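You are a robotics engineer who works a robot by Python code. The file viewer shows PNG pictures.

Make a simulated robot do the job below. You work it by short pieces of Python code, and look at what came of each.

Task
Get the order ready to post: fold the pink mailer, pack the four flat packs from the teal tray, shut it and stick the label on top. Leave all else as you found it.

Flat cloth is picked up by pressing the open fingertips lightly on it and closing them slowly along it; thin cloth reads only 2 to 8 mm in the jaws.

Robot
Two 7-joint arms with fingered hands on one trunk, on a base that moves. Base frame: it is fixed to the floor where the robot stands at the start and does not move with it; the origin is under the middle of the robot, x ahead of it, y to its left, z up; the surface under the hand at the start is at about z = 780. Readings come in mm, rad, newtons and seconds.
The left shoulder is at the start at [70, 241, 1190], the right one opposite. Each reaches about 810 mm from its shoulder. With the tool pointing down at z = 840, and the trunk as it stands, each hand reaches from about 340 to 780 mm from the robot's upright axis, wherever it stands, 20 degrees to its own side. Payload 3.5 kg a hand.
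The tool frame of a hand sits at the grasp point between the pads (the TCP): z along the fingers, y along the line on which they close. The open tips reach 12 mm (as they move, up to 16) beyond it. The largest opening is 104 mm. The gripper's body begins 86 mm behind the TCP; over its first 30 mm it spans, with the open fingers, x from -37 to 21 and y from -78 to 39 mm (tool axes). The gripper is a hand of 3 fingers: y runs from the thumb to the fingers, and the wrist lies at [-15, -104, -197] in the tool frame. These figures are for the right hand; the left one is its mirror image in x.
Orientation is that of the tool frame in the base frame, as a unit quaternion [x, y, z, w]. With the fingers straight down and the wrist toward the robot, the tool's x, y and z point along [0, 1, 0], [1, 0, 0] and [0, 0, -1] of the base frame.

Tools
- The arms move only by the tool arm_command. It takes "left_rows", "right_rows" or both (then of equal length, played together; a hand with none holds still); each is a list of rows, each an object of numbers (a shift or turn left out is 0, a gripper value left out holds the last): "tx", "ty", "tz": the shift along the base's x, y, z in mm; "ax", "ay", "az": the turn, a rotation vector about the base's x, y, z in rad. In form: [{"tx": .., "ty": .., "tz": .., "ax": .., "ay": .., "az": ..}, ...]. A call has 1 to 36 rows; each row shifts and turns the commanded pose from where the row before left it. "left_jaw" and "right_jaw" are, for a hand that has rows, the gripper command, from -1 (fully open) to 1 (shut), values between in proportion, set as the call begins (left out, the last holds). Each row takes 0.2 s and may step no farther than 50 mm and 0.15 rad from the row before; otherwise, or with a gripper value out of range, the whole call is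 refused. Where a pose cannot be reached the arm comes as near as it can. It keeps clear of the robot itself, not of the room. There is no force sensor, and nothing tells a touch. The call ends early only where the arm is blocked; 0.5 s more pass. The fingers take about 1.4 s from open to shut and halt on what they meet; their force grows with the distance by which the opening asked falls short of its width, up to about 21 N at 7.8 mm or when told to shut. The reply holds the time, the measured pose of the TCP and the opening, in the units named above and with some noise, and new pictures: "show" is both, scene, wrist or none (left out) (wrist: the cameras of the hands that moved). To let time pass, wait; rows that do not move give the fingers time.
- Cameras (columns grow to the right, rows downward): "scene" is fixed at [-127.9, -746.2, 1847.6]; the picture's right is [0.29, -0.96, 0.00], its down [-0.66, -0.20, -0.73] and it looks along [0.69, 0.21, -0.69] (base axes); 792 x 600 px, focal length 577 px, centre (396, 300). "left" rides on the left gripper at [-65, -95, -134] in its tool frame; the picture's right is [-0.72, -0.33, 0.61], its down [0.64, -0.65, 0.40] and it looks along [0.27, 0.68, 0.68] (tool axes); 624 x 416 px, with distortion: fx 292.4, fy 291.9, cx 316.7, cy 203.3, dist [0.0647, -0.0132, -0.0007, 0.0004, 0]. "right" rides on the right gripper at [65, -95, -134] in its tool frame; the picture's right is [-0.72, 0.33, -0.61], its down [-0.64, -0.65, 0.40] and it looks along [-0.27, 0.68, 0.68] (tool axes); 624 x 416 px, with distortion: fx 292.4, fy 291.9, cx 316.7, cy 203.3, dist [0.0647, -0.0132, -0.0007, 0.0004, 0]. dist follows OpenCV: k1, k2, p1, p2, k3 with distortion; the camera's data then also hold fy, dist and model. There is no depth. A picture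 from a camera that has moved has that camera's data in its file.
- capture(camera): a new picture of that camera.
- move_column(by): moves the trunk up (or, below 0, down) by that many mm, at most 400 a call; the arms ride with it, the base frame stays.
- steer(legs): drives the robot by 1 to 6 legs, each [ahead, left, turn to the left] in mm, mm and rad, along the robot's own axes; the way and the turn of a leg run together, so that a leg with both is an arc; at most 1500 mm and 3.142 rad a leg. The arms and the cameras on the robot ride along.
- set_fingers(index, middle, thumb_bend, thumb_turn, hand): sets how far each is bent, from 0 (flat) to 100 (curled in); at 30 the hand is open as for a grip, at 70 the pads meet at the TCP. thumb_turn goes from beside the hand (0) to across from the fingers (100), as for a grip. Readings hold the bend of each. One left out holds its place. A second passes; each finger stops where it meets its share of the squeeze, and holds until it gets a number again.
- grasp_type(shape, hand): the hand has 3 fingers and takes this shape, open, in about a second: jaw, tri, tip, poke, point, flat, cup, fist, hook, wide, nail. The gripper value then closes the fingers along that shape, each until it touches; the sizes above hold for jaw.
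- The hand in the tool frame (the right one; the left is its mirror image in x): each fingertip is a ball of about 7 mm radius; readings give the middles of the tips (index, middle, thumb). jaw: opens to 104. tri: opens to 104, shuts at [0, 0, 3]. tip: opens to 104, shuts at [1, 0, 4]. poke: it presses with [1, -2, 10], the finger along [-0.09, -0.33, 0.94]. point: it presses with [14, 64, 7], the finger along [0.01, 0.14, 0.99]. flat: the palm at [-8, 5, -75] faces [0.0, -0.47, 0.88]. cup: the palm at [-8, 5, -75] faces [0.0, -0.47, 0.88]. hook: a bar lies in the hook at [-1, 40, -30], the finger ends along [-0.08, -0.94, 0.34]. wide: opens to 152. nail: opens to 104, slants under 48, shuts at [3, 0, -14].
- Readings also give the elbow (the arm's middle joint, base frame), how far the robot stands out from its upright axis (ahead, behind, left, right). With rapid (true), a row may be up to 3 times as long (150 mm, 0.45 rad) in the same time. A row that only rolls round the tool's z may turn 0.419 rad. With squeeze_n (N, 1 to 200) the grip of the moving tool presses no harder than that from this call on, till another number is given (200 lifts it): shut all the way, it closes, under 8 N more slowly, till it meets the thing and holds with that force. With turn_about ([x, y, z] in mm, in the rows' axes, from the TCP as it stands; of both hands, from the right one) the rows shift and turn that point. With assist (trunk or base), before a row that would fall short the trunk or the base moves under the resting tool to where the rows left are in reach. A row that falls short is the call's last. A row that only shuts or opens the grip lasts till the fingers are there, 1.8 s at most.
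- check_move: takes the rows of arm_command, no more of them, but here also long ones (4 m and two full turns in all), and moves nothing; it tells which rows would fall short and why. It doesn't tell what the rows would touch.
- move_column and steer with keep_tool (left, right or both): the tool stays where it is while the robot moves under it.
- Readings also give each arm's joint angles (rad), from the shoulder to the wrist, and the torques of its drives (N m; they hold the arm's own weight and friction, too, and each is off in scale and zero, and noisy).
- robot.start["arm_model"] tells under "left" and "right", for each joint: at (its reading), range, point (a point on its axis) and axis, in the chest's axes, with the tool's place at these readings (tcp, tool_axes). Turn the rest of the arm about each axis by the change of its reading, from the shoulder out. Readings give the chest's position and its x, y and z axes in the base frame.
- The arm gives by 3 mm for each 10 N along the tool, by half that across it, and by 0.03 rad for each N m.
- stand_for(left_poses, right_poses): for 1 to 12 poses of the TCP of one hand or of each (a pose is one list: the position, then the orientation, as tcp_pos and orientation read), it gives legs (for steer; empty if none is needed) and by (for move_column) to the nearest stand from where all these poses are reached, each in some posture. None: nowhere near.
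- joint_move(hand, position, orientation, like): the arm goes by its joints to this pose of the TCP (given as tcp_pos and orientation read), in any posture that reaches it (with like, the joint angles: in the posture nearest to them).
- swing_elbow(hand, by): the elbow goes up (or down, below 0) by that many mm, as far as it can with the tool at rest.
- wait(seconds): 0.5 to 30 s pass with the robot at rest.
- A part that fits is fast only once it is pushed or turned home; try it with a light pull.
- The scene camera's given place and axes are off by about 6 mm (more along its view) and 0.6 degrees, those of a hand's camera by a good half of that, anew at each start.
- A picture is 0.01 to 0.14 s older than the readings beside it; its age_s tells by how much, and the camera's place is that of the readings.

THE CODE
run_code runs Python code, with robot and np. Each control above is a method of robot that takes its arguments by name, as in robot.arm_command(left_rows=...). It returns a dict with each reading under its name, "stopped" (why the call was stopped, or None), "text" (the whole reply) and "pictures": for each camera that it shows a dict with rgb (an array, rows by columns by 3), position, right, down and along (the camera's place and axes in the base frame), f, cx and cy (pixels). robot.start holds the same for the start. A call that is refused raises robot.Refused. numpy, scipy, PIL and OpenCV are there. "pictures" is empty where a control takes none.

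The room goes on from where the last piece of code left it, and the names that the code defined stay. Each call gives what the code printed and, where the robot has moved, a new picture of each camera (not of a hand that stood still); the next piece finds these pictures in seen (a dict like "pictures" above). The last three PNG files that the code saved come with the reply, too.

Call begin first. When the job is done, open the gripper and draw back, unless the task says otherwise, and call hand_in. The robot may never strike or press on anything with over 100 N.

Request:
begin()

```text
The code runs in /workdir/runs/start0.
time_s: 0.0
left_tcp_pos: [493.7, 149.0, 965.0]
left_orientation: [0.708, 0.707, 0.001, -0.001]
left_opening: 103.6
left_shape: jaw
left_bend: [30.0, 30.0, 30.0, 97.0]
left_fingertips: [[-5.9, 58.0, 3.8], [11.3, 59.9, 4.6], [-0.2, -58.6, 2.1]]
left_joint angles: [0.663, 0.094, -0.344, 2.135, 0.052, -1.99, 0.375]
left_joint torques: [9.64, -1.53, 2.04, 4.6, -0.19, 0.57, 0.08]
left_elbow: [243.1, 256.8, 944.8]
right_tcp_pos: [394.0, -260.3, 904.0]
right_orientation: [0.707, 0.707, 0.0, 0.0]
right_opening: 103.4
right_shape: jaw
right_bend: [30.0, 30.0, 30.0, 97.0]
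right_fingertips: [[5.5, 58.2, 3.3], [-11.0, 59.8, 3.9], [0.0, -59.4, 1.3]]
right_joint angles: [0.152, 0.433, -0.028, 2.496, 0.337, -1.796, 0.367]
right_joint torques: [5.07, 2.86, 2.12, 3.5, -0.15, 0.61, -0.03]
right_elbow: [101.4, -367.9, 916.6]
trunk travel left (down, up): [-286.0, 468.0]
robot x, y, heading: [4.8, -2.4, 0.0]
stands out: [570.0, 240.0, 320.0, 432.0]
chest position: [50.4, -1.1, 1193.1]
chest axes: [[0.9904, 0.0, -0.1386], [0.0, 1.0, 0.0], [0.1386, 0.0, 0.9904]]
at 0 s; pictures: scene, right, left
```

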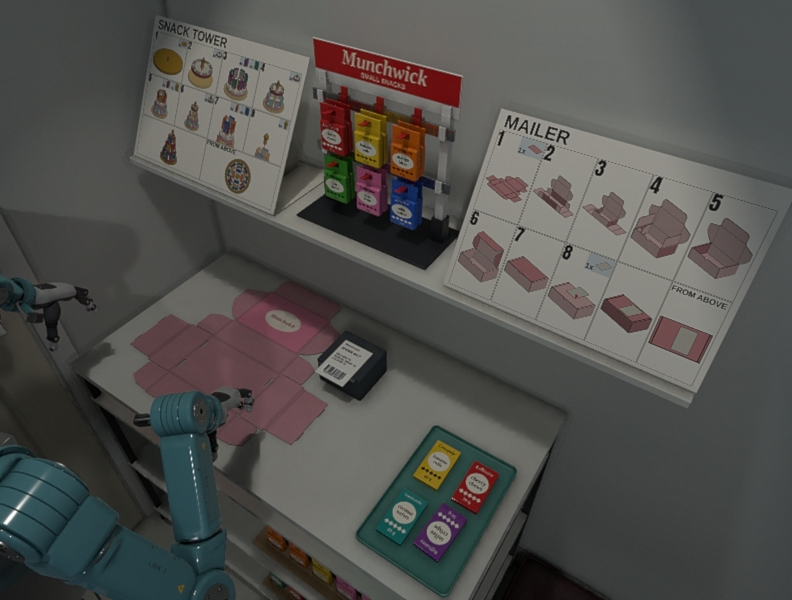

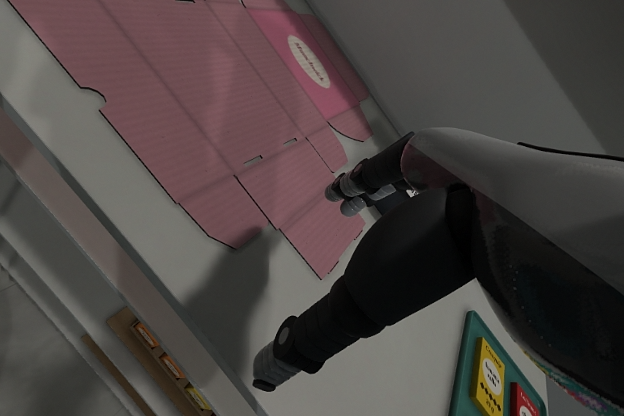

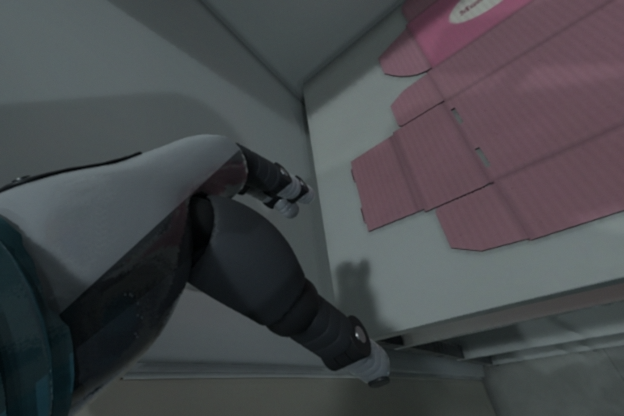

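```python
from PIL import Image
import cv2, json
print(robot.start.keys())
P=robot.start['pictures']
for k,v in P.items():
    print(k,{a:(b if a!='rgb' else b.shape) for a,b in v.items()})
im=P['scene']['rgb']
def crop(im,box,s,name,g=1.0):
    a=np.asarray(im)[box[1]:box[3],box[0]:box[2]]
    a=np.clip(a.astype(float)*g,0,255).astype(np.uint8)
    Image.fromarray(a).resize((int(a.shape[1]*s),int(a.shape[0]*s)),Image.LANCZOS).save(name)
crop(im,(440,100,792,410),4,'a.png',1.4)
crop(im,(60,240,420,480),4,'b.png',1.6)
print(json.dumps(robot.start['arm_model'],default=str))
```

```text
dict_keys(['stopped', 'text', 'time_s', 'left_tcp_pos', 'left_orientation', 'left_opening', 'left_shape', 'left_bend', 'left_fingertips', 'left_joint angles', 'left_joint torques', 'left_elbow', 'right_tcp_pos', 'right_orientation', 'right_opening', 'right_shape', 'right_bend', 'right_fingertips', 'right_joint angles', 'right_joint torques', 'right_elbow', 'trunk travel left (down, up)', 'robot x, y, heading', 'stands out', 'chest position', 'chest axes', 'pictures', 'arm_model'])
scene {'position': array([-127.9, -746.2, 1847.6]), 'right': array([ 0.2947, -0.9556,  0.    ]), 'down': array([-0.6567, -0.2025, -0.7265]), 'along': array([ 0.6942,  0.2141, -0.6872]), 'f': 577.2, 'cx': 396.0, 'cy': 300.0, 'age_s': 0.092, 'rgb': (600, 792, 3)}
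right {'position': array([ 298.5, -196.1, 1038.7]), 'right': array([ 0.327 , -0.7174,  0.6151]), 'down': array([-0.652 , -0.6425, -0.4027]), 'along': array([ 0.684 , -0.2694, -0.6779]), 'f': 292.4, 'cx': 316.7, 'cy': 203.3, 'fy': 291.9, 'dist': array([ 0.0647, -0.0132, -0.0007,  0.0004,  0.    ]), 'model': 'radial', 'age_s': 0.045, 'rgb': (416, 624, 3)}
left {'position': array([ 400.6,   83.7, 1097.6]), 'right': array([-0.3273, -0.7189, -0.6132]), 'down': array([-0.6533,  0.6411, -0.4028]), 'along': array([ 0.6827,  0.2688, -0.6795]), 'f': 292.4, 'cx': 316.7, 'cy': 203.3, 'fy': 291.9, 'dist': array([ 0.0647, -0.0132, -0.0007,  0.0004,  0.    ]), 'model': 'radial', 'age_s': 0.034, 'rgb': (416, 624, 3)}
{"left": {"at": [0.66392, 0.09442, -0.34418, 2.13524, 0.05166, -1.9895, 0.37455], "range": [[-1.15192, 2.96706], [-0.40143, 2.56563], [-2.56563, 2.56563], [0.03491, 2.51327], [-2.86234, 2.86234], [-2.00713, 2.00713], [-3.00197, 3.00197]], "point": [[20.0, 173.5, 0.0], [20.0, 240.5, 0.0], [75.5, 249.1, -70.9], [226.9, 259.3, -220.5], [281.5, 226.7, -151.9], [341.1, 163.4, 16.3], [380.0, 163.4, -22.7]], "axis": [[0.0, -1.0, 0.0], [0.7876, 0.0, 0.6162], [-0.6134, -0.0943, 0.7841], [-0.2111, -0.9371, -0.2779], [-0.3149, 0.3343, -0.8883], [-0.2586, -0.9307, -0.2586], [-0.7063, -0.0004, 0.7079]], "slides": [false, false, false, false, false, false, false], "tcp": [471.8, 148.4, -164.7], "tool_axes": [[-0.0004, 1.0, 0.0002], [0.9904, 0.0004, 0.138], [0.138, 0.0002, -0.9904]]}, "right": {"at": [0.15167, 0.43214, -0.02723, 2.49634, 0.33615, -1.79664, 0.36617], "range": [[-1.15192, 2.96706], [-0.40143, 2.56563], [-2.56563, 2.56563], [0.03491, 2.51327], [-2.86234, 2.86234], [-2.00713, 2.00713], [-3.00197, 3.00197]], "point": [[20.0, -173.5, 0.0], [20.0, -240.5, 0.0], [32.4, -278.4, -81.2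], [89.8, -366.1, -266.7], [158.2, -341.6, -207.7], [250.1, -275.5, -56.0], [289.0, -275.5, -94.9]], "axis": [[0.0, -1.0, 0.0], [-0.9885, 0.0, -0.151], [0.1371, -0.4187, -0.8977], [-0.0362, -0.9078, 0.4179], [0.4857, 0.3495, 0.8012], [0.2538, -0.9335, 0.2533], [0.7065, 0.0001, -0.7077]], "slides": [false, false, false, false, false, false, false], "tcp": [380.8, -260.4, -236.9], "tool_axes": [[-0.0004, 1.0, -0.0003], [0.9904, 0.0005, 0.1383], [0.1383, -0.0003, -0.9904]]}}
at 0 s; pictures: a.png, b.png
```

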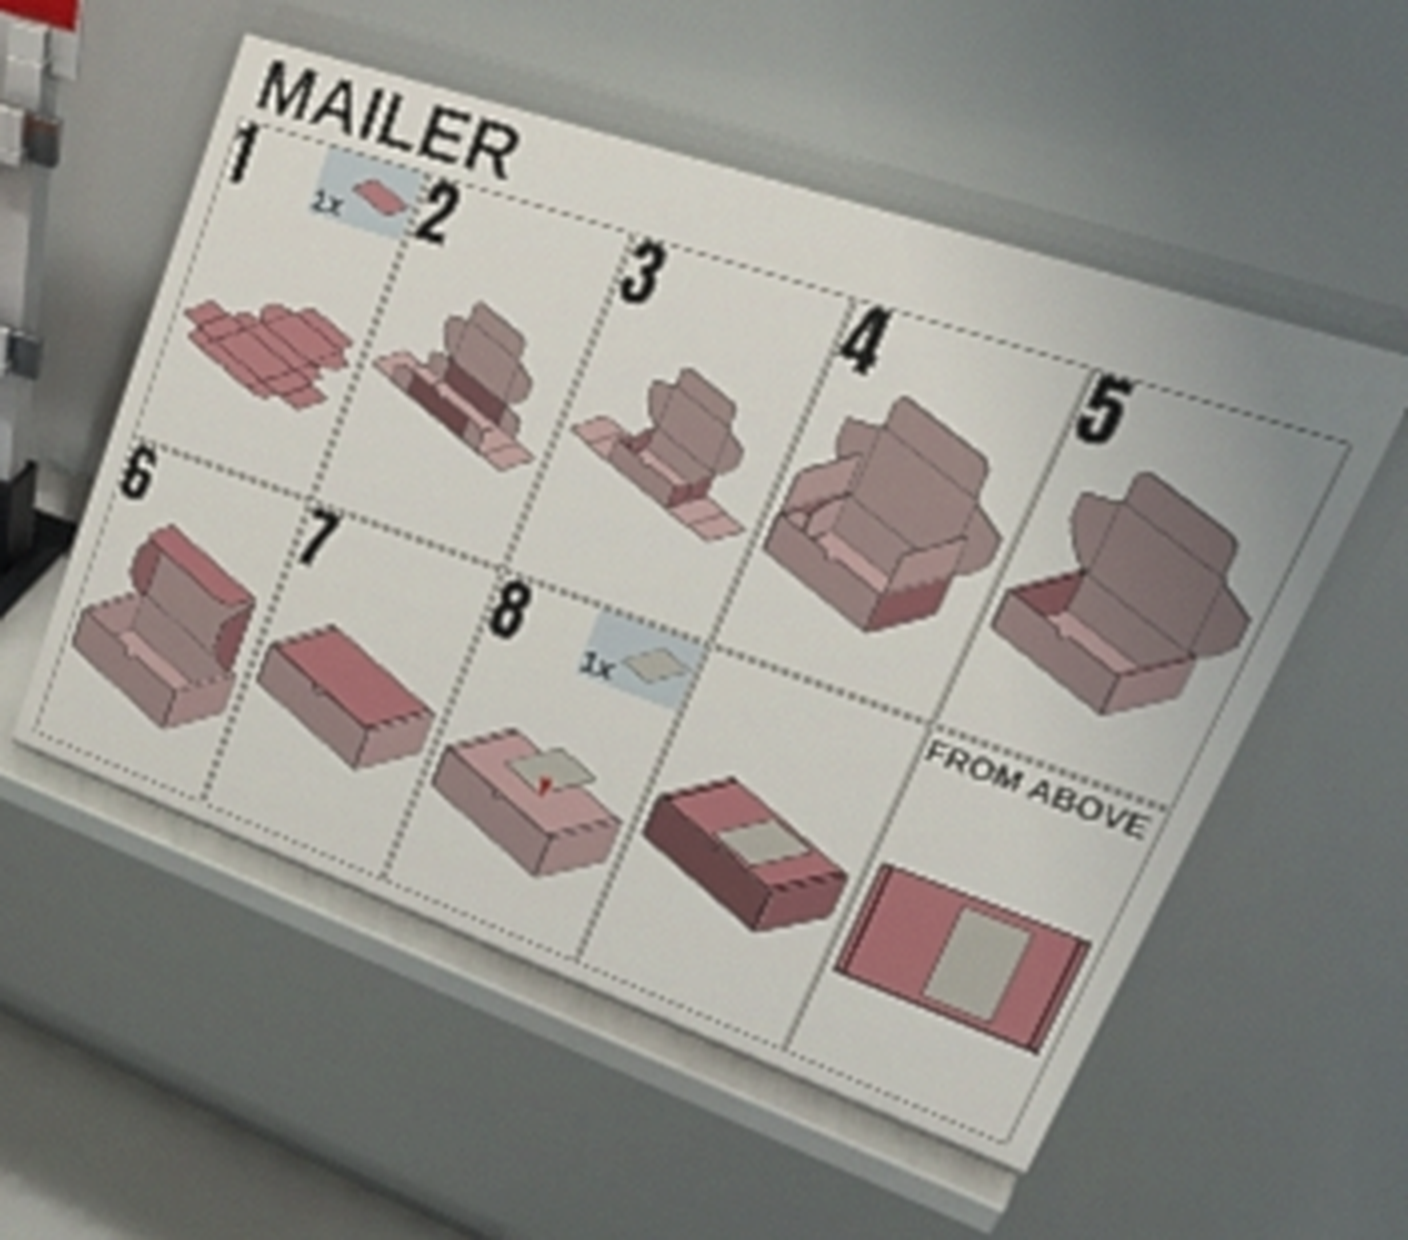

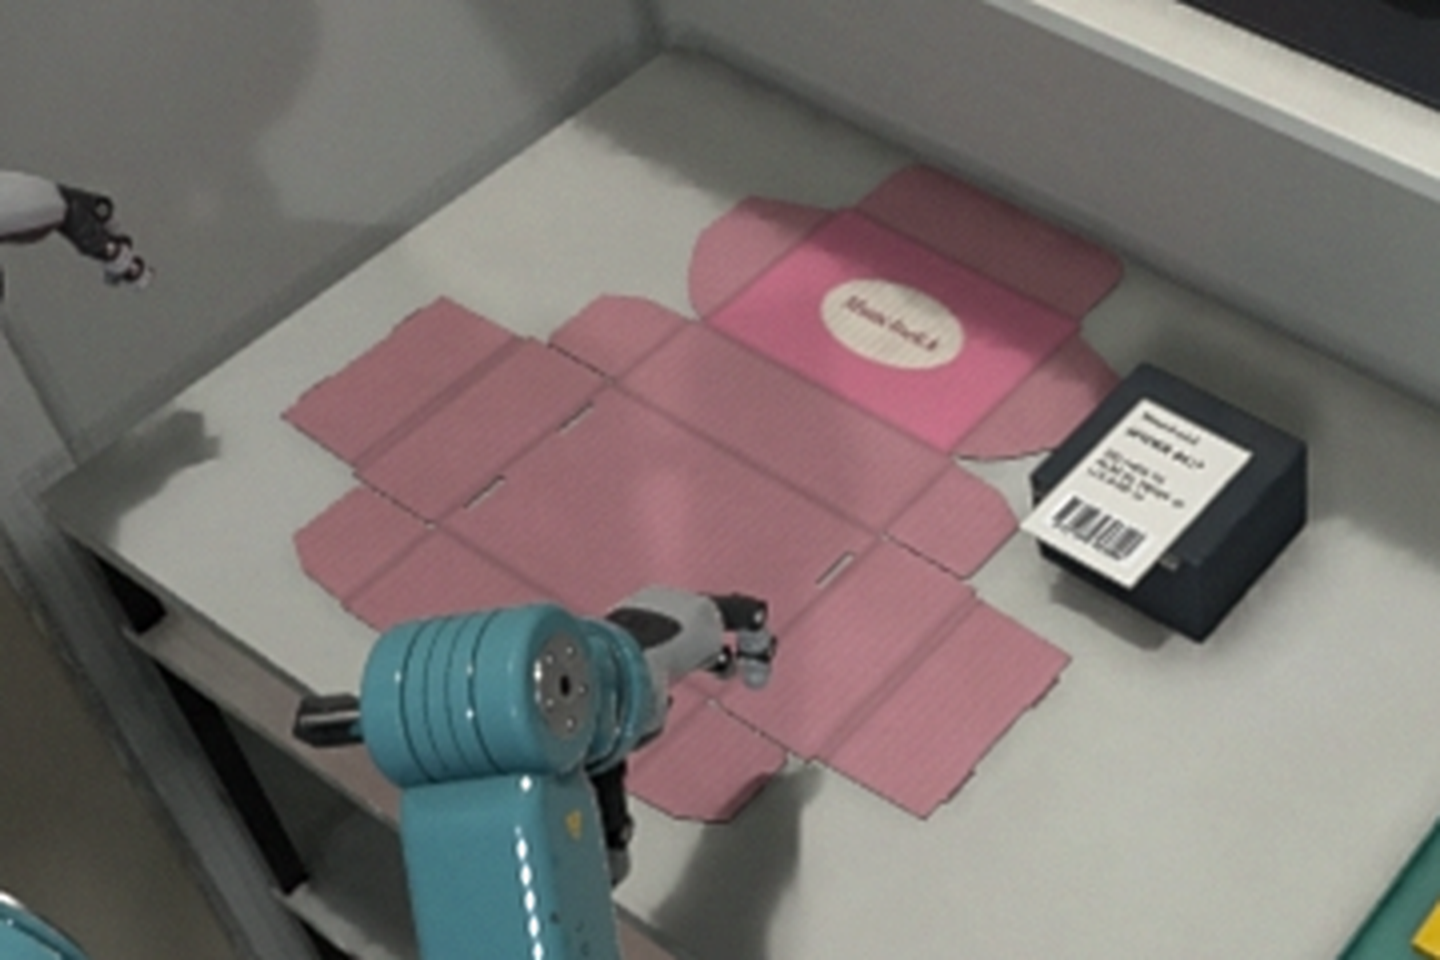

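```python
from scipy.spatial.transform import Rotation as Rot
from PIL import ImageDraw
def proj(c,Pw):
    Pw=np.asarray(Pw,float)
    d=Pw-np.asarray(c['position'])
    x=d@np.asarray(c['right']);y=d@np.asarray(c['down']);z=d@np.asarray(c['along'])
    z=np.where(z<1e-3,1e-3,z)
    x=x/z;y=y/z
    if 'dist' in c and c['dist'] is not None:
        k1,k2,p1,p2,k3=c['dist'];r2=np.minimum(x*x+y*y,4)
        s=1+k1*r2+k2*r2*r2+k3*r2**3
        x,y=x*s+2*p1*x*y+p2*(r2+2*x*x),y*s+p1*(r2+2*y*y)+2*p2*x*y
    return np.stack([c['f']*x+c['cx'],c.get('fy',c['f'])*y+c['cy']],-1)
def ray(c,u,v):
    if 'dist' in c:
        K=np.array([[c['f'],0,c['cx']],[0,c['fy'],c['cy']],[0,0,1]])
        x,y=cv2.undistortPoints(np.array([[[u,v]]],float),K,np.asarray(c['dist'],float))[0,0]
    else:
        x,y=(u-c['cx'])/c['f'],(v-c['cy'])/c['f']
    d=x*np.asarray(c['right'])+y*np.asarray(c['down'])+np.asarray(c['along'])
    return np.asarray(c['position'],float),d/np.linalg.norm(d)
def onz(c,u,v,z=780):
    o,d=ray(c,u,v);return o+d*(z-o[2])/d[2]
def tri(obs):
    A=np.zeros((3,3));b=np.zeros(3)
    for c,u,v in obs:
        o,d=ray(c,u,v);M=np.eye(3)-np.outer(d,d);A+=M;b+=M@o
    p=np.linalg.solve(A,b)
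    return p,[np.round(proj(c,p)-[u,v],1) for c,u,v in obs]
def top(c,name,z=780,xr=(300,850),yr=(-400,250),s=2,g=1.5,grid=50):
    xs=xr[1]-np.arange(int((xr[1]-xr[0])*s))/s; ys=yr[1]-np.arange(int((yr[1]-yr[0])*s))/s
    X,Y=np.meshgrid(xs,ys,indexing='ij')
    uv=proj(c,np.stack([X,Y,np.full_like(X,z)],-1)).astype(np.float32)
    a=cv2.remap(np.asarray(c['rgb']),uv[...,0],uv[...,1],cv2.INTER_CUBIC)
    a=np.clip(a*float(g),0,255).astype(np.uint8)
    I=Image.fromarray(a);D=ImageDraw.Draw(I,'RGBA')
    if grid:
        for x in range(int(np.ceil(xr[0]/grid))*grid,int(xr[1])+1,grid):
            D.line([(0,(xr[1]-x)*s),(I.size[0],(xr[1]-x)*s)],fill=(0,255,255,70));D.text((2,(xr[1]-x)*s),str(x),fill=(255,255,0))
        for y in range(int(np.ceil(yr[0]/grid))*grid,int(yr[1])+1,grid):
            D.line([((yr[1]-y)*s,0),((yr[1]-y)*s,I.size[1])],fill=(0,255,255,70));D.text(((yr[1]-y)*s+2,2),str(y),fill=(255,255,0))
    if name: I.save(name)
    return a
top(P['scene'],'a.png',xr=(300,900),yr=(-850,250),s=1.4)
top(P['right'],'b.png',g=2)
top(P['left'],'c.png',g=2)
```

```text
at 0 s; pictures: a.png, b.png, c.png
```

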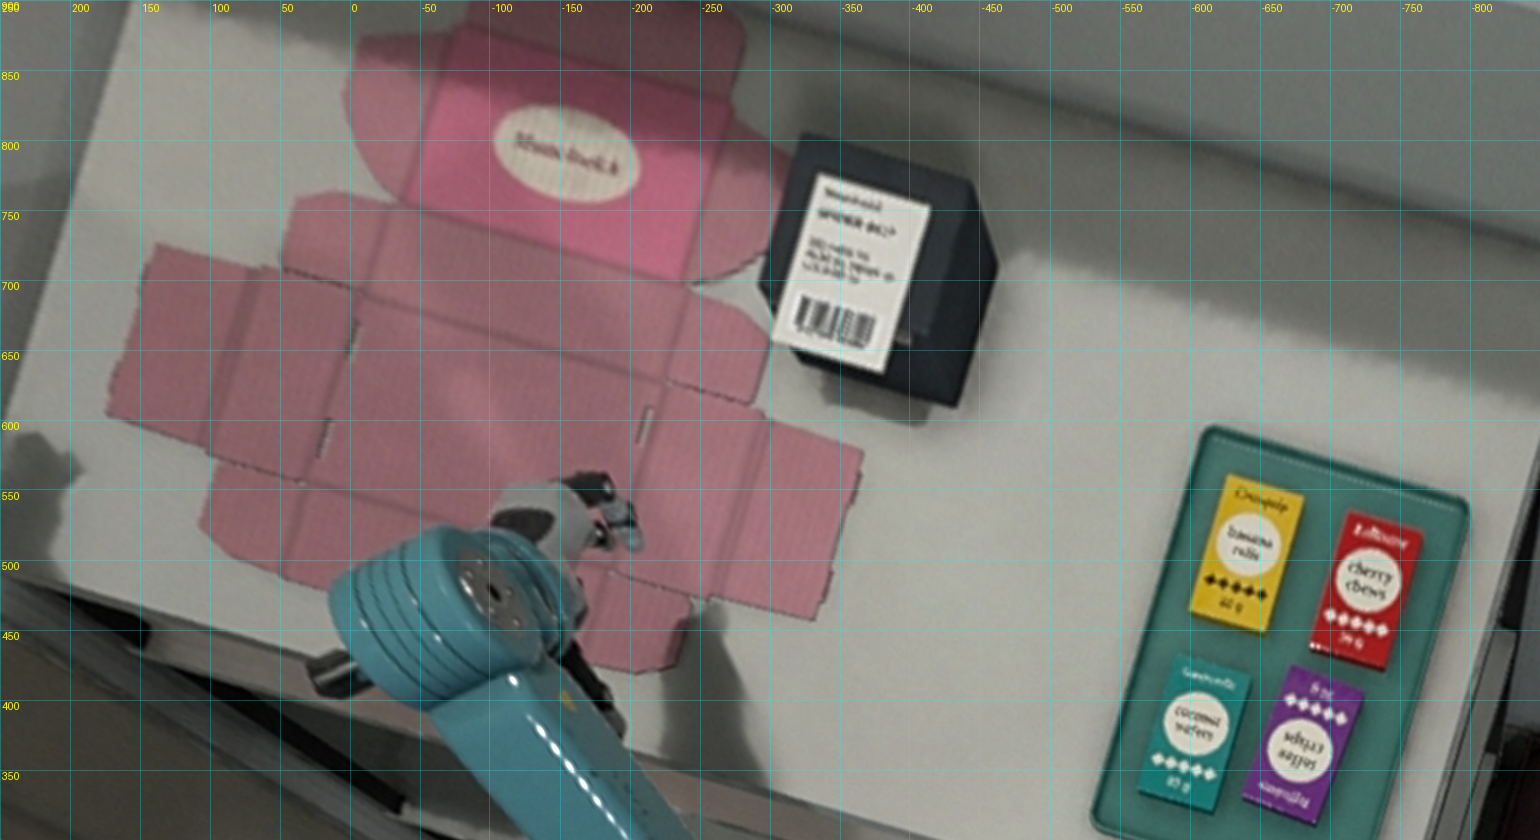

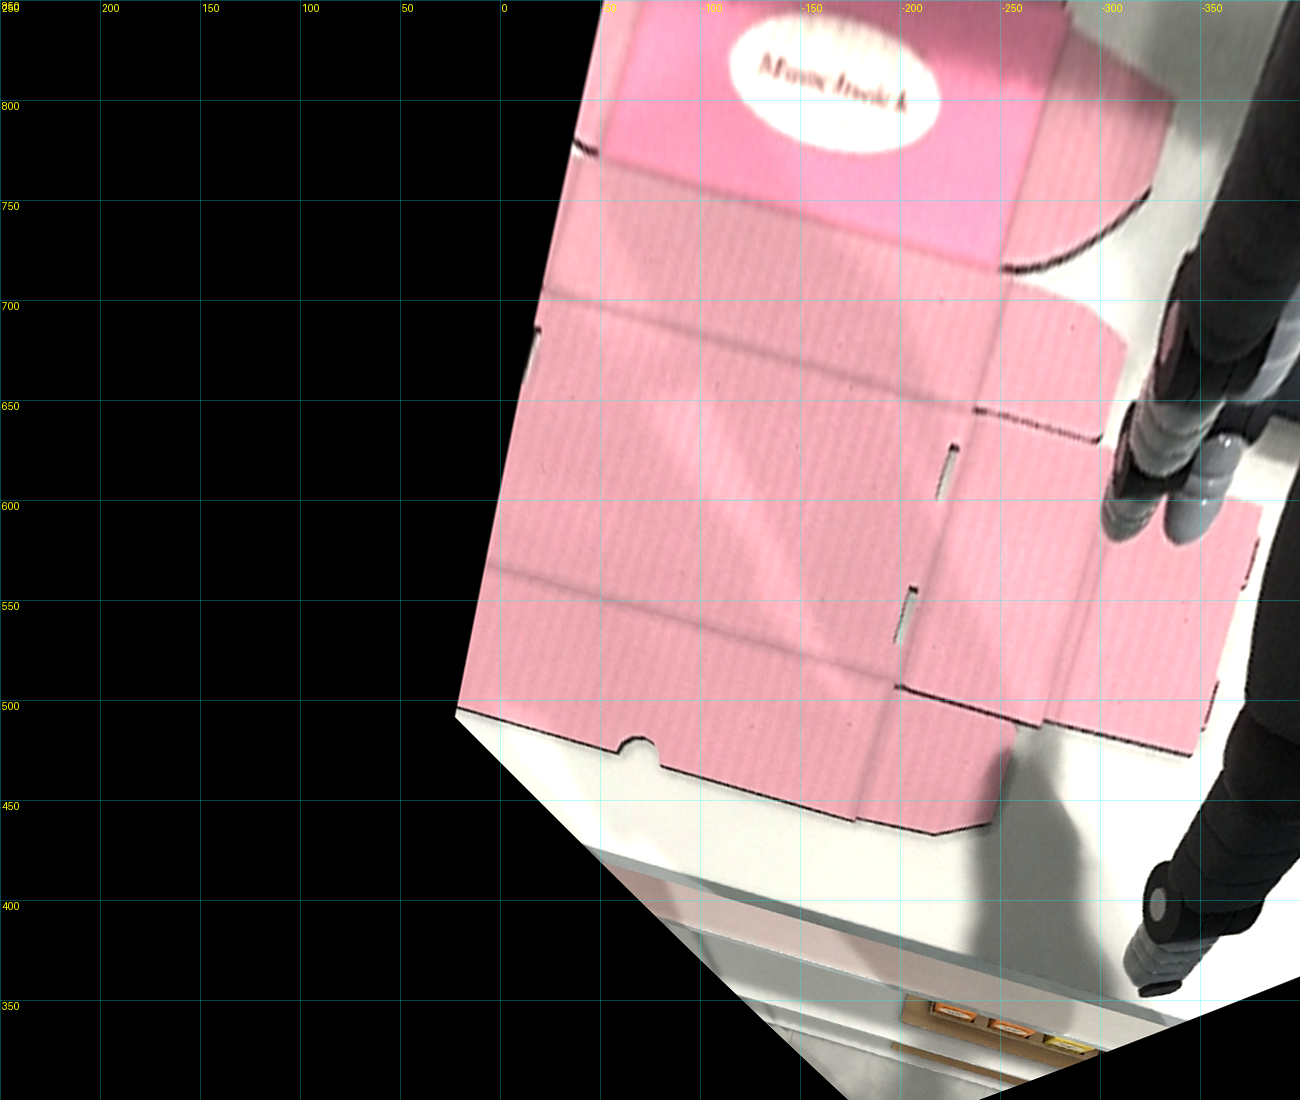

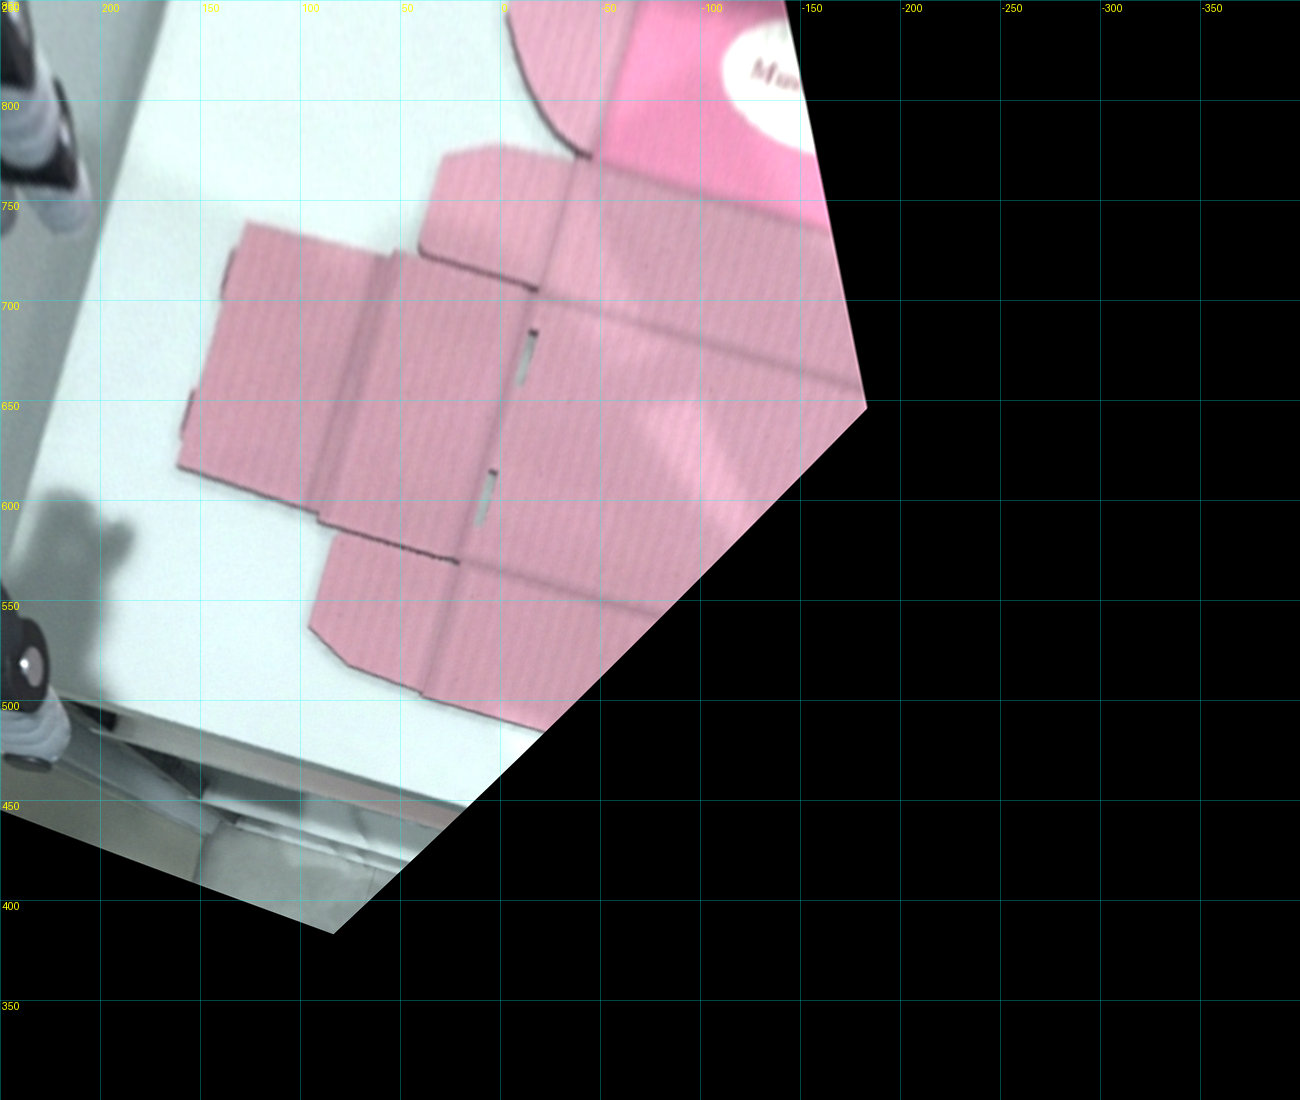

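```python
TH=np.radians(-15.5)
C0=np.array([606.75,-108.5,780.])
RT=Rot.from_euler('z',TH)   # table frame -> base
def W(p): return RT.apply(np.asarray(p,float))+C0
def T(p): return RT.inv().apply(np.asarray(p,float)-C0)
def camT(c):
    d=dict(c); d['position']=T(c['position'])
    for k in('right','down','along'): d[k]=RT.inv().apply(np.asarray(c[k],float))
    return d
np.set_printoptions(precision=1,suppress=True,linewidth=160)
cs,cr,cl=camT(P['scene']),camT(P['right']),camT(P['left'])
for n,(u,v) in dict(bl=(226,252),fl=(72,365),br=(566,414)).items(): print(n,onz(cs,u,v,0))
print('robot',T([4.8,-2.4,780]))
for z in (250,300,350,400): print(z,onz(cs,130,158,z),onz(cs,691,401,z))
top(cs,'a.png',z=0,xr=(-250,450),yr=(-800,420),s=1.2)
top(cr,'b.png',z=2,xr=(-200,360),yr=(-300,300),s=2.2,g=1.6)
top(cl,'c.png',z=2,xr=(-200,360),yr=(-200,400),s=2.2,g=1.5)
print(robot.start['text'][:300])
```

```text
bl [315.9 331.5   0. ]
fl [-199.   331.4    0. ]
br [ 306.  -720.1    0. ]
robot [-608.4  -58.6    0. ]
250 [275.4 589.8 250. ] [ 251.8 -914.7  250. ]
300 [225.7 504.2 300. ] [ 203.5 -908.3  300. ]
350 [176.  418.5 350. ] [ 155.2 -902.   350. ]
400 [126.2 332.9 400. ] [ 107.  -895.6  400. ]
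time_s: 0.0
left_tcp_pos: [493.7, 149.0, 965.0]
left_orientation: [0.708, 0.707, 0.001, -0.001]
left_opening: 103.6
left_shape: jaw
left_bend: [30.0, 30.0, 30.0, 97.0]
left_fingertips: [[-5.9, 58.0, 3.8], [11.3, 59.9, 4.6], [-0.2, -58.6, 2.1]]
left_joint angles: [0.663, 0.094, -0.344, 2.135, 0.052,
at 0 s; pictures: a.png, b.png, c.png
```

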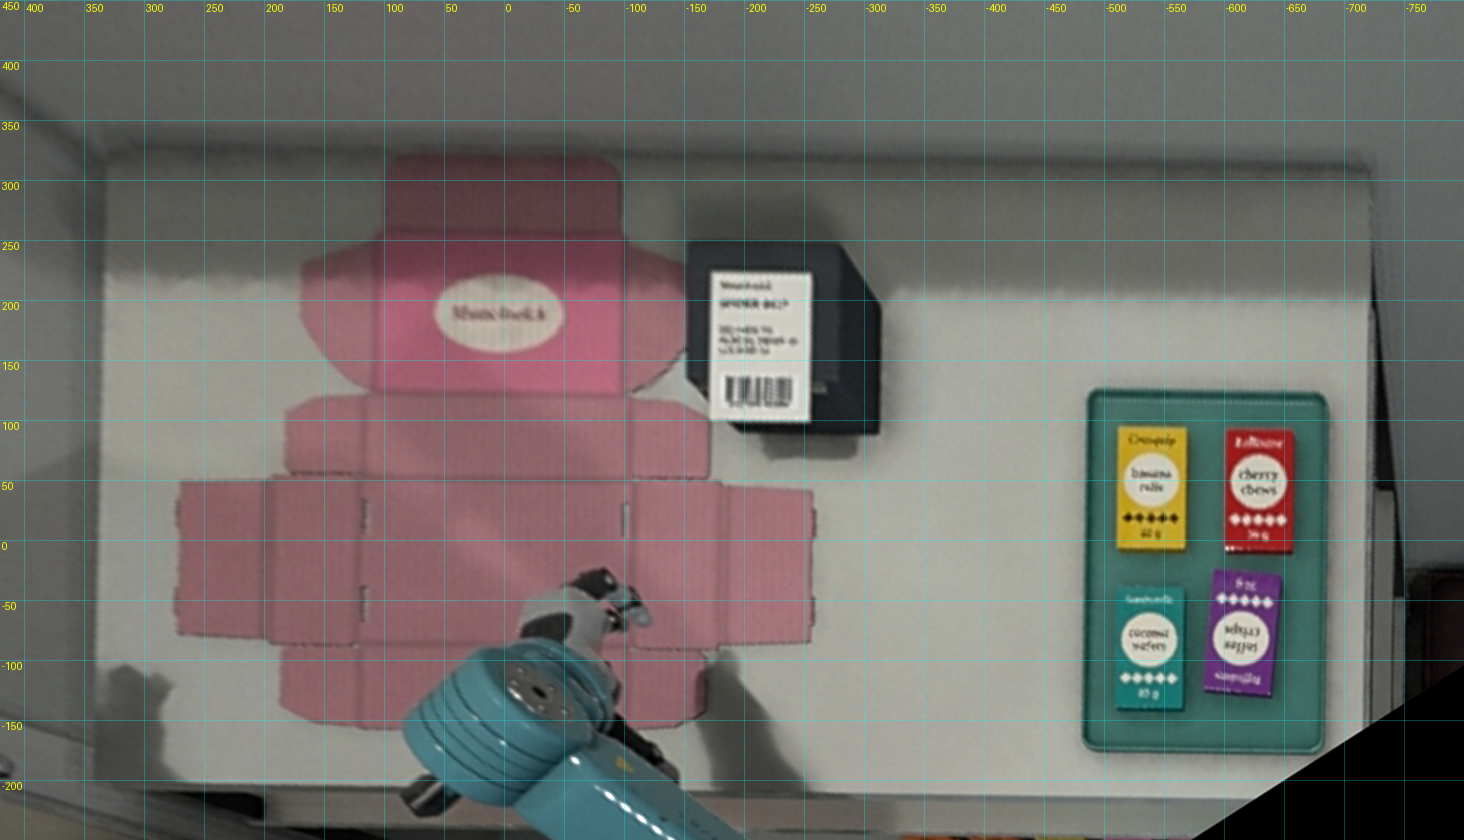

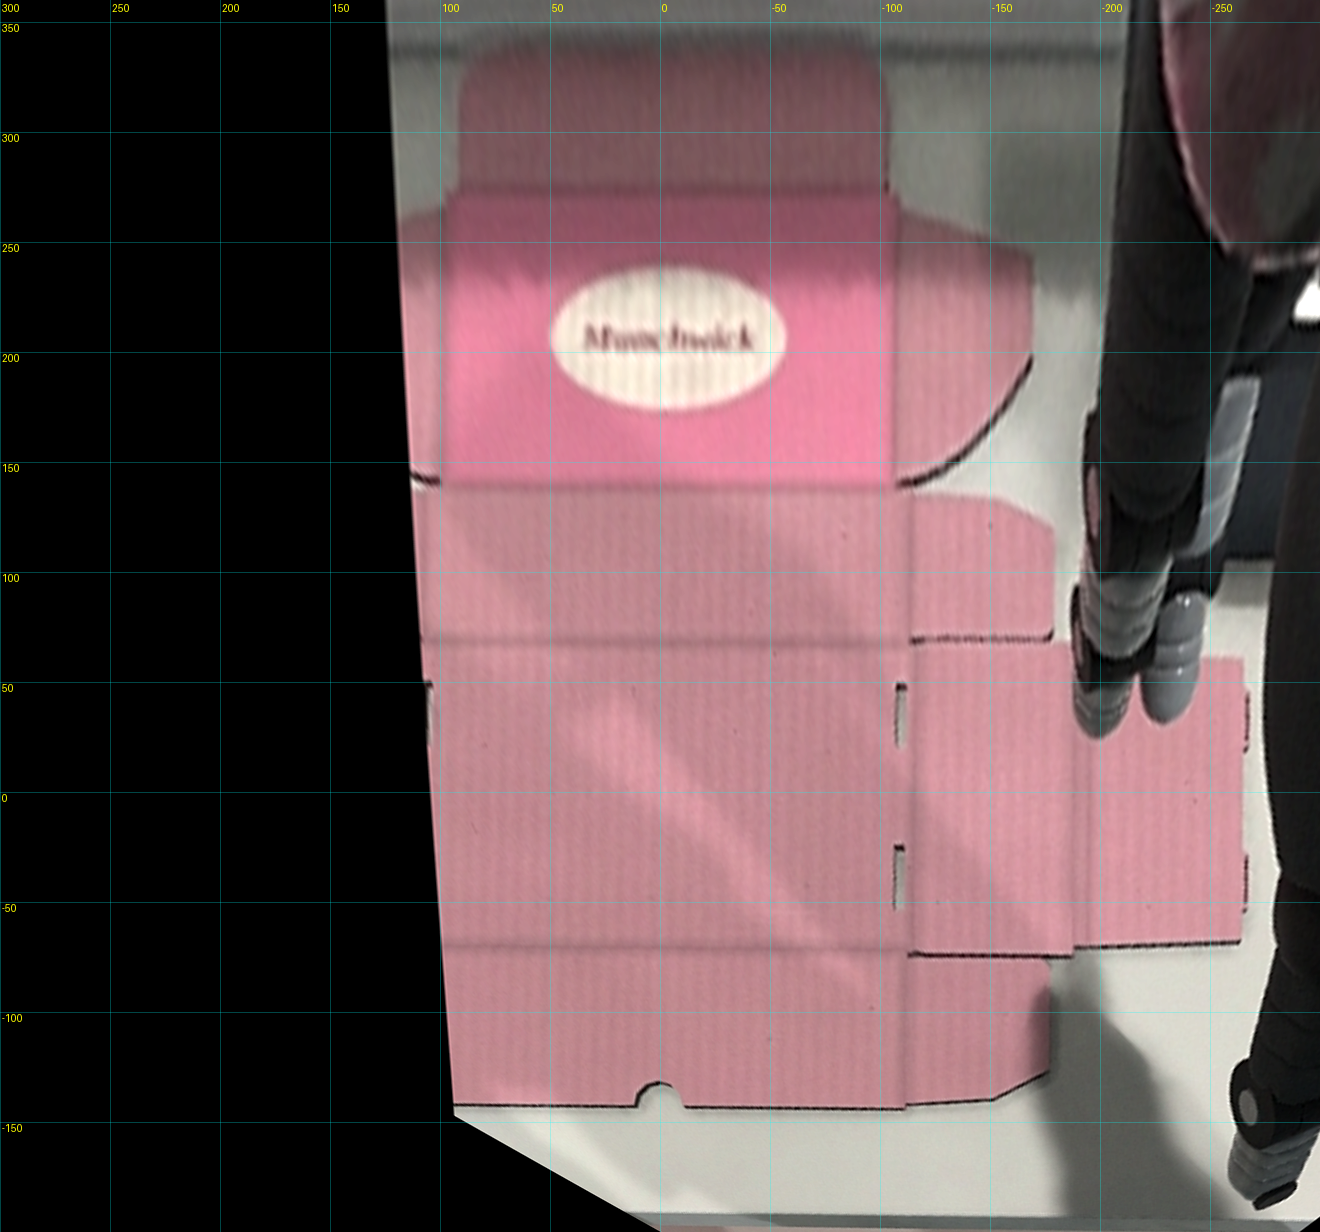

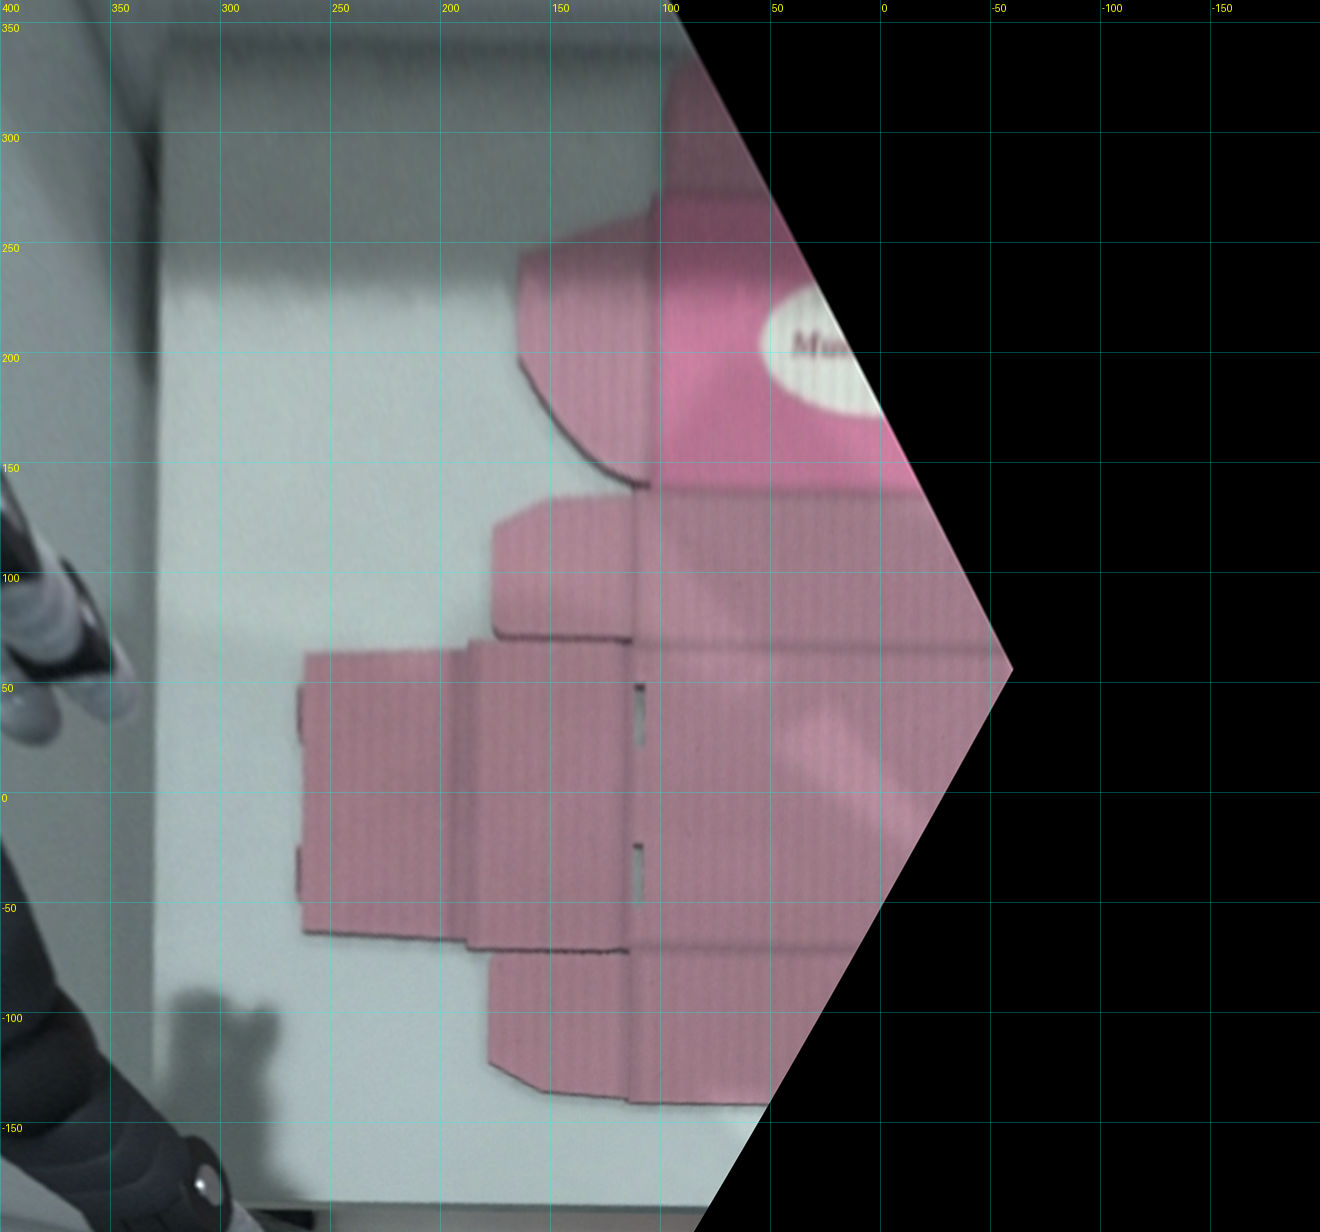

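```python
R0=Rot.from_matrix(np.array([[0,1,0],[1,0,0],[0,0,-1.]]).T)
last=robot.start
def upd(r):
    global last
    last=r; return r
def pose(h,r=None):
    r=r or last
    return T(r[h+'_tcp_pos']), RT.inv()*Rot.from_quat(r[h+'_orientation'])
def tips(h,r=None):
    r=r or last
    p,R=pose(h,r); return p+R.apply(np.array(r[h+'_fingertips']))
def st(r=None):
    r=r or last
    print('t',r['time_s'],'stopped',r['stopped'],'robot',T(list(r['robot x, y, heading'][:2])+[780])[:2],round(np.degrees(r['robot x, y, heading'][2]),1),'chest',T(r['chest position']))
    for h in('left','right'):
        p,R=pose(h,r);M=R.as_matrix()
        print(h,p,'y',np.round(M[:,1],2).tolist(),'z',np.round(M[:,2],2).tolist(),r[h+'_shape'],'open',r[h+'_opening'],'elb',T(r[h+'_elbow']),'q',np.round(r[h+'_joint angles'],2).tolist())
        print('   tips',tips(h,r).round(1).tolist(),'bend',r[h+'_bend'])
r=upd(robot.steer(legs=[[15,-120,0],[0,0,TH]]))
print(r['text']);st()
```

```text
time_s: 2.0
left_tcp_pos: [530.8, -110.0, 965.5]
left_orientation: [0.797, 0.604, 0.001, -0.002]
left_opening: 103.6
left_shape: jaw
left_bend: [30.0, 30.0, 30.0, 97.0]
left_fingertips: [[-5.9, 58.0, 3.8], [11.3, 59.9, 4.6], [-0.2, -58.6, 2.1]]
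left_joint angles: [0.665, 0.094, -0.346, 2.135, 0.051, -1.991, 0.375]
left_joint torques: [9.68, -1.37, 2.32, 4.6, -0.16, 0.62, 0.07]
left_elbow: [320.7, 66.1, 942.9]
right_tcp_pos: [322.9, -476.1, 905.2]
right_orientation: [0.798, 0.603, 0.002, 0.001]
right_opening: 103.4
right_shape: jaw
right_bend: [30.0, 30.0, 30.0, 97.0]
right_fingertips: [[5.5, 58.2, 3.3], [-11.0, 59.8, 3.9], [0.0, -59.4, 1.3]]
right_joint angles: [0.15, 0.431, -0.026, 2.498, 0.337, -1.794, 0.367]
right_joint torques: [5.16, 2.96, 1.82, 3.57, -0.25, 0.54, 0.0]
right_elbow: [9.6, -497.2, 916.0]
trunk travel left (down, up): [-286.0, 468.0]
robot x, y, heading: [13.1, -119.7, -0.274]
stands out: [570.0, 240.0, 320.0, 432.0]
chest position: [61.9, -131.7, 1192.8]
chest axes: [[0.9529, -0.2698, -0.1384], [0.2724, 0.9622, 0.0001], [0.1331, -0.0378, 0.9904]]
t 2.0 stopped None robot [-569.1 -169.4] -15.7 chest [-518.8 -168.   412.8]
left [-72.8 -21.7 185.5] y [1.0, -0.0, -0.0] z [-0.0, 0.0, -1.0] jaw open 103.6 elb [-322.3   91.8  162.9] q [0.66, 0.09, -0.35, 2.13, 0.05, -1.99, 0.38]
   tips [[-14.8, -27.8, 181.6], [-12.9, -10.6, 180.8], [-131.4, -21.7, 183.5]] bend [30.0, 30.0, 30.0, 97.0]
right [-175.3 -430.1  125.2] y [1.0, -0.01, 0.0] z [0.0, 0.0, -1.0] jaw open 103.4 elb [-471.6 -534.1  136. ] q [0.15, 0.43, -0.03, 2.5, 0.34, -1.79, 0.37]
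   tips [[-117.0, -424.9, 122.1], [-115.5, -441.4, 121.5], [-234.7, -429.7, 123.7]] bend [30.0, 30.0, 30.0, 97.0]
at 2 s; pictures: scene, right, left
```

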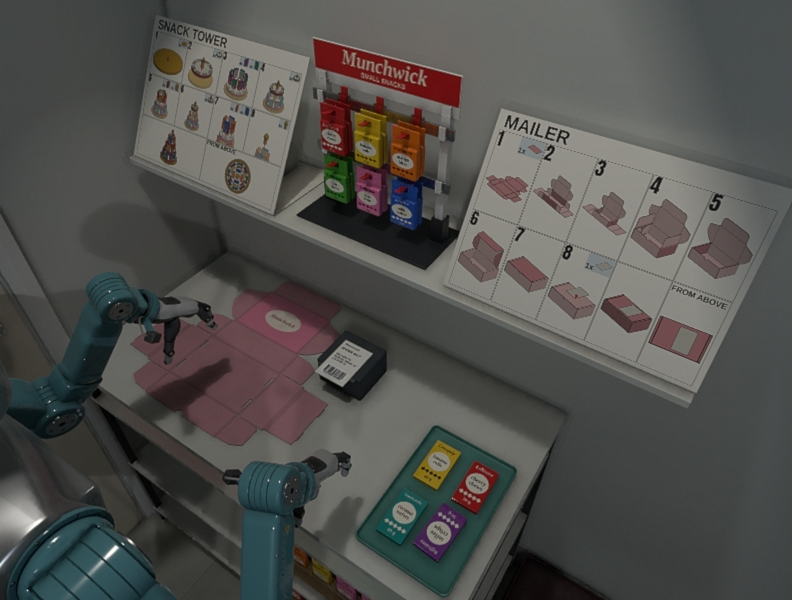

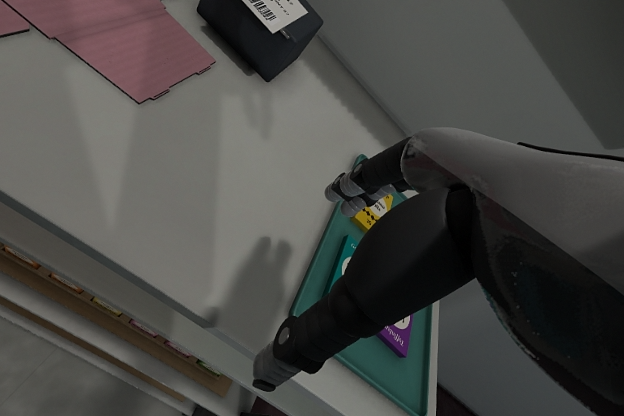

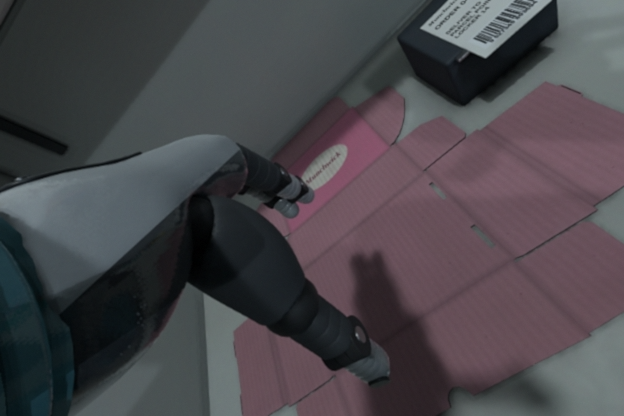

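```python
from scipy.spatial.transform import Slerp
cmd={}
def sync(*hs):
    for h in hs or ('left','right'): cmd[h]=pose(h)
def ori(yaw=0,pitch=0,roll=0):
    # from fingers-down: roll about u, pitch (+ = fingers tip forward), then yaw about z (deg)
    return Rot.from_euler('z',yaw,degrees=True)*Rot.from_euler('y',-pitch,degrees=True)*Rot.from_euler('x',roll,degrees=True)*R0
def _seg(a,b,n):
    sl=Slerp([0,1],Rot.concatenate([a[1],b[1]]))
    return [(a[0]+(b[0]-a[0])*t,sl(t)) for t in np.arange(1,n+1)/n]
def _rows(start,ps):
    out=[];a=start
    for b in ps:
        d=RT.apply(b[0]-a[0]);w=RT.apply((b[1]*a[1].inv()).as_rotvec())
        out.append(dict(tx=float(d[0]),ty=float(d[1]),tz=float(d[2]),ax=float(w[0]),ay=float(w[1]),az=float(w[2])));a=b
    return out
def plan(L=None,R=None,step=30,astep=0.12):
    wp={h:(w if isinstance(w,list) else [w]) for h,w in(('left',L),('right',R)) if w is not None}
    N=max(len(w) for w in wp.values())
    cur={h:cmd[h] for h in wp};ps={h:[] for h in wp}
    for i in range(N):
        tg={};n=1
        for h,w in wp.items():
            t=w[min(i,len(w)-1)]
            t=(np.asarray(t[0],float) if t[0] is not None else cur[h][0], t[1] if t[1] is not None else cur[h][1]);tg[h]=t
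            n=max(n,int(np.ceil(np.linalg.norm(t[0]-cur[h][0])/step-1e-6)),int(np.ceil((t[1]*cur[h][1].inv()).magnitude()/astep-1e-6)))
        for h in wp: ps[h]+=_seg(cur[h],tg[h],n);cur[h]=tg[h]
    return ps
def go(L=None,R=None,step=30,astep=0.12,lj=None,rj=None,show=None,quiet=False,**kw):
    ps=plan(L,R,step,astep);n=len(next(iter(ps.values())))
    for i in range(0,n,36):
        a=dict(kw)
        for h in ps: a[h+'_rows']=_rows(cmd[h],ps[h][i:i+36])
        if lj is not None:a['left_jaw']=lj
        if rj is not None:a['right_jaw']=rj
        if show and i+36>=n:a['show']=show
        r=upd(robot.arm_command(**a))
        for h in ps: cmd[h]=ps[h][i:i+36][-1]
        if r['stopped']:
            print('STOPPED',r['stopped']);print(r['text'][:600]);sync(*ps.keys());break
    if not quiet:
        for h in ps:
            p,Q=pose(h);print(' ',h,'at',p,'err',p-cmd[h][0],'rot',np.degrees((Q*cmd[h][1].inv()).as_rotvec()),'open',r[h+'_opening'])
    return r
def chk(L=None,R=None,step=100,astep=0.4):
    ps=plan(L,R,step,astep)
    r=robot.check_move(**{h+'_rows':_rows(cmd[h],ps[h]) for h in ps});print(r['text'][:700]);return r
def cap(n):
    r=robot.capture(camera=n);return camT(r['pictures'][n])
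def show(c,name,box=None,s=2,g=1.4):
    a=c['rgb'];box=box or (0,0,a.shape[1],a.shape[0]);crop(a,box,s,name,g)
r=upd(robot.move_column(by=120));sync()
r=upd(robot.grasp_type(shape='nail',hand='right'))
go(L=([-60,30,170],R0),R=([-60,-170,170],R0),rj=0.4)
st()
```

```text
left at [-60.5  29.1 173.2] err [-0.5 -0.9  3.2] rot [ 0.2  0.  -0.2] open 103.6
  right at [ -59.4 -168.9  171.6] err [0.6 1.1 1.6] rot [-0.3  0.2 -0.5] open 31.6
t 7.7 stopped None robot [-569.2 -169.5] -15.7 chest [-547.1 -167.5  533.4]
left [-60.5  29.1 173.2] y [1.0, -0.0, -0.0] z [-0.0, 0.0, -1.0] jaw open 103.6 elb [-403.5  152.2  268.3] q [0.4, 0.3, -0.35, 1.84, 0.17, -1.46, 0.41]
   tips [[-2.5, 23.0, 169.4], [-0.6, 40.2, 168.6], [-119.1, 29.1, 171.1]] bend [30.0, 30.0, 30.0, 97.0]
right [ -59.4 -168.9  171.6] y [1.0, -0.01, -0.0] z [-0.0, -0.0, -1.0] nail open 31.6 elb [-337.4 -390.4  296.1] q [0.68, 0.01, -0.86, 1.53, -0.01, -1.51, 0.85]
   tips [[-36.1, -166.9, 185.1], [-63.4, -177.3, 219.3], [-83.3, -167.1, 186.6]] bend [70.0, 93.0, 50.0, 100.0]
at 8 s; pictures: scene, right, left
```

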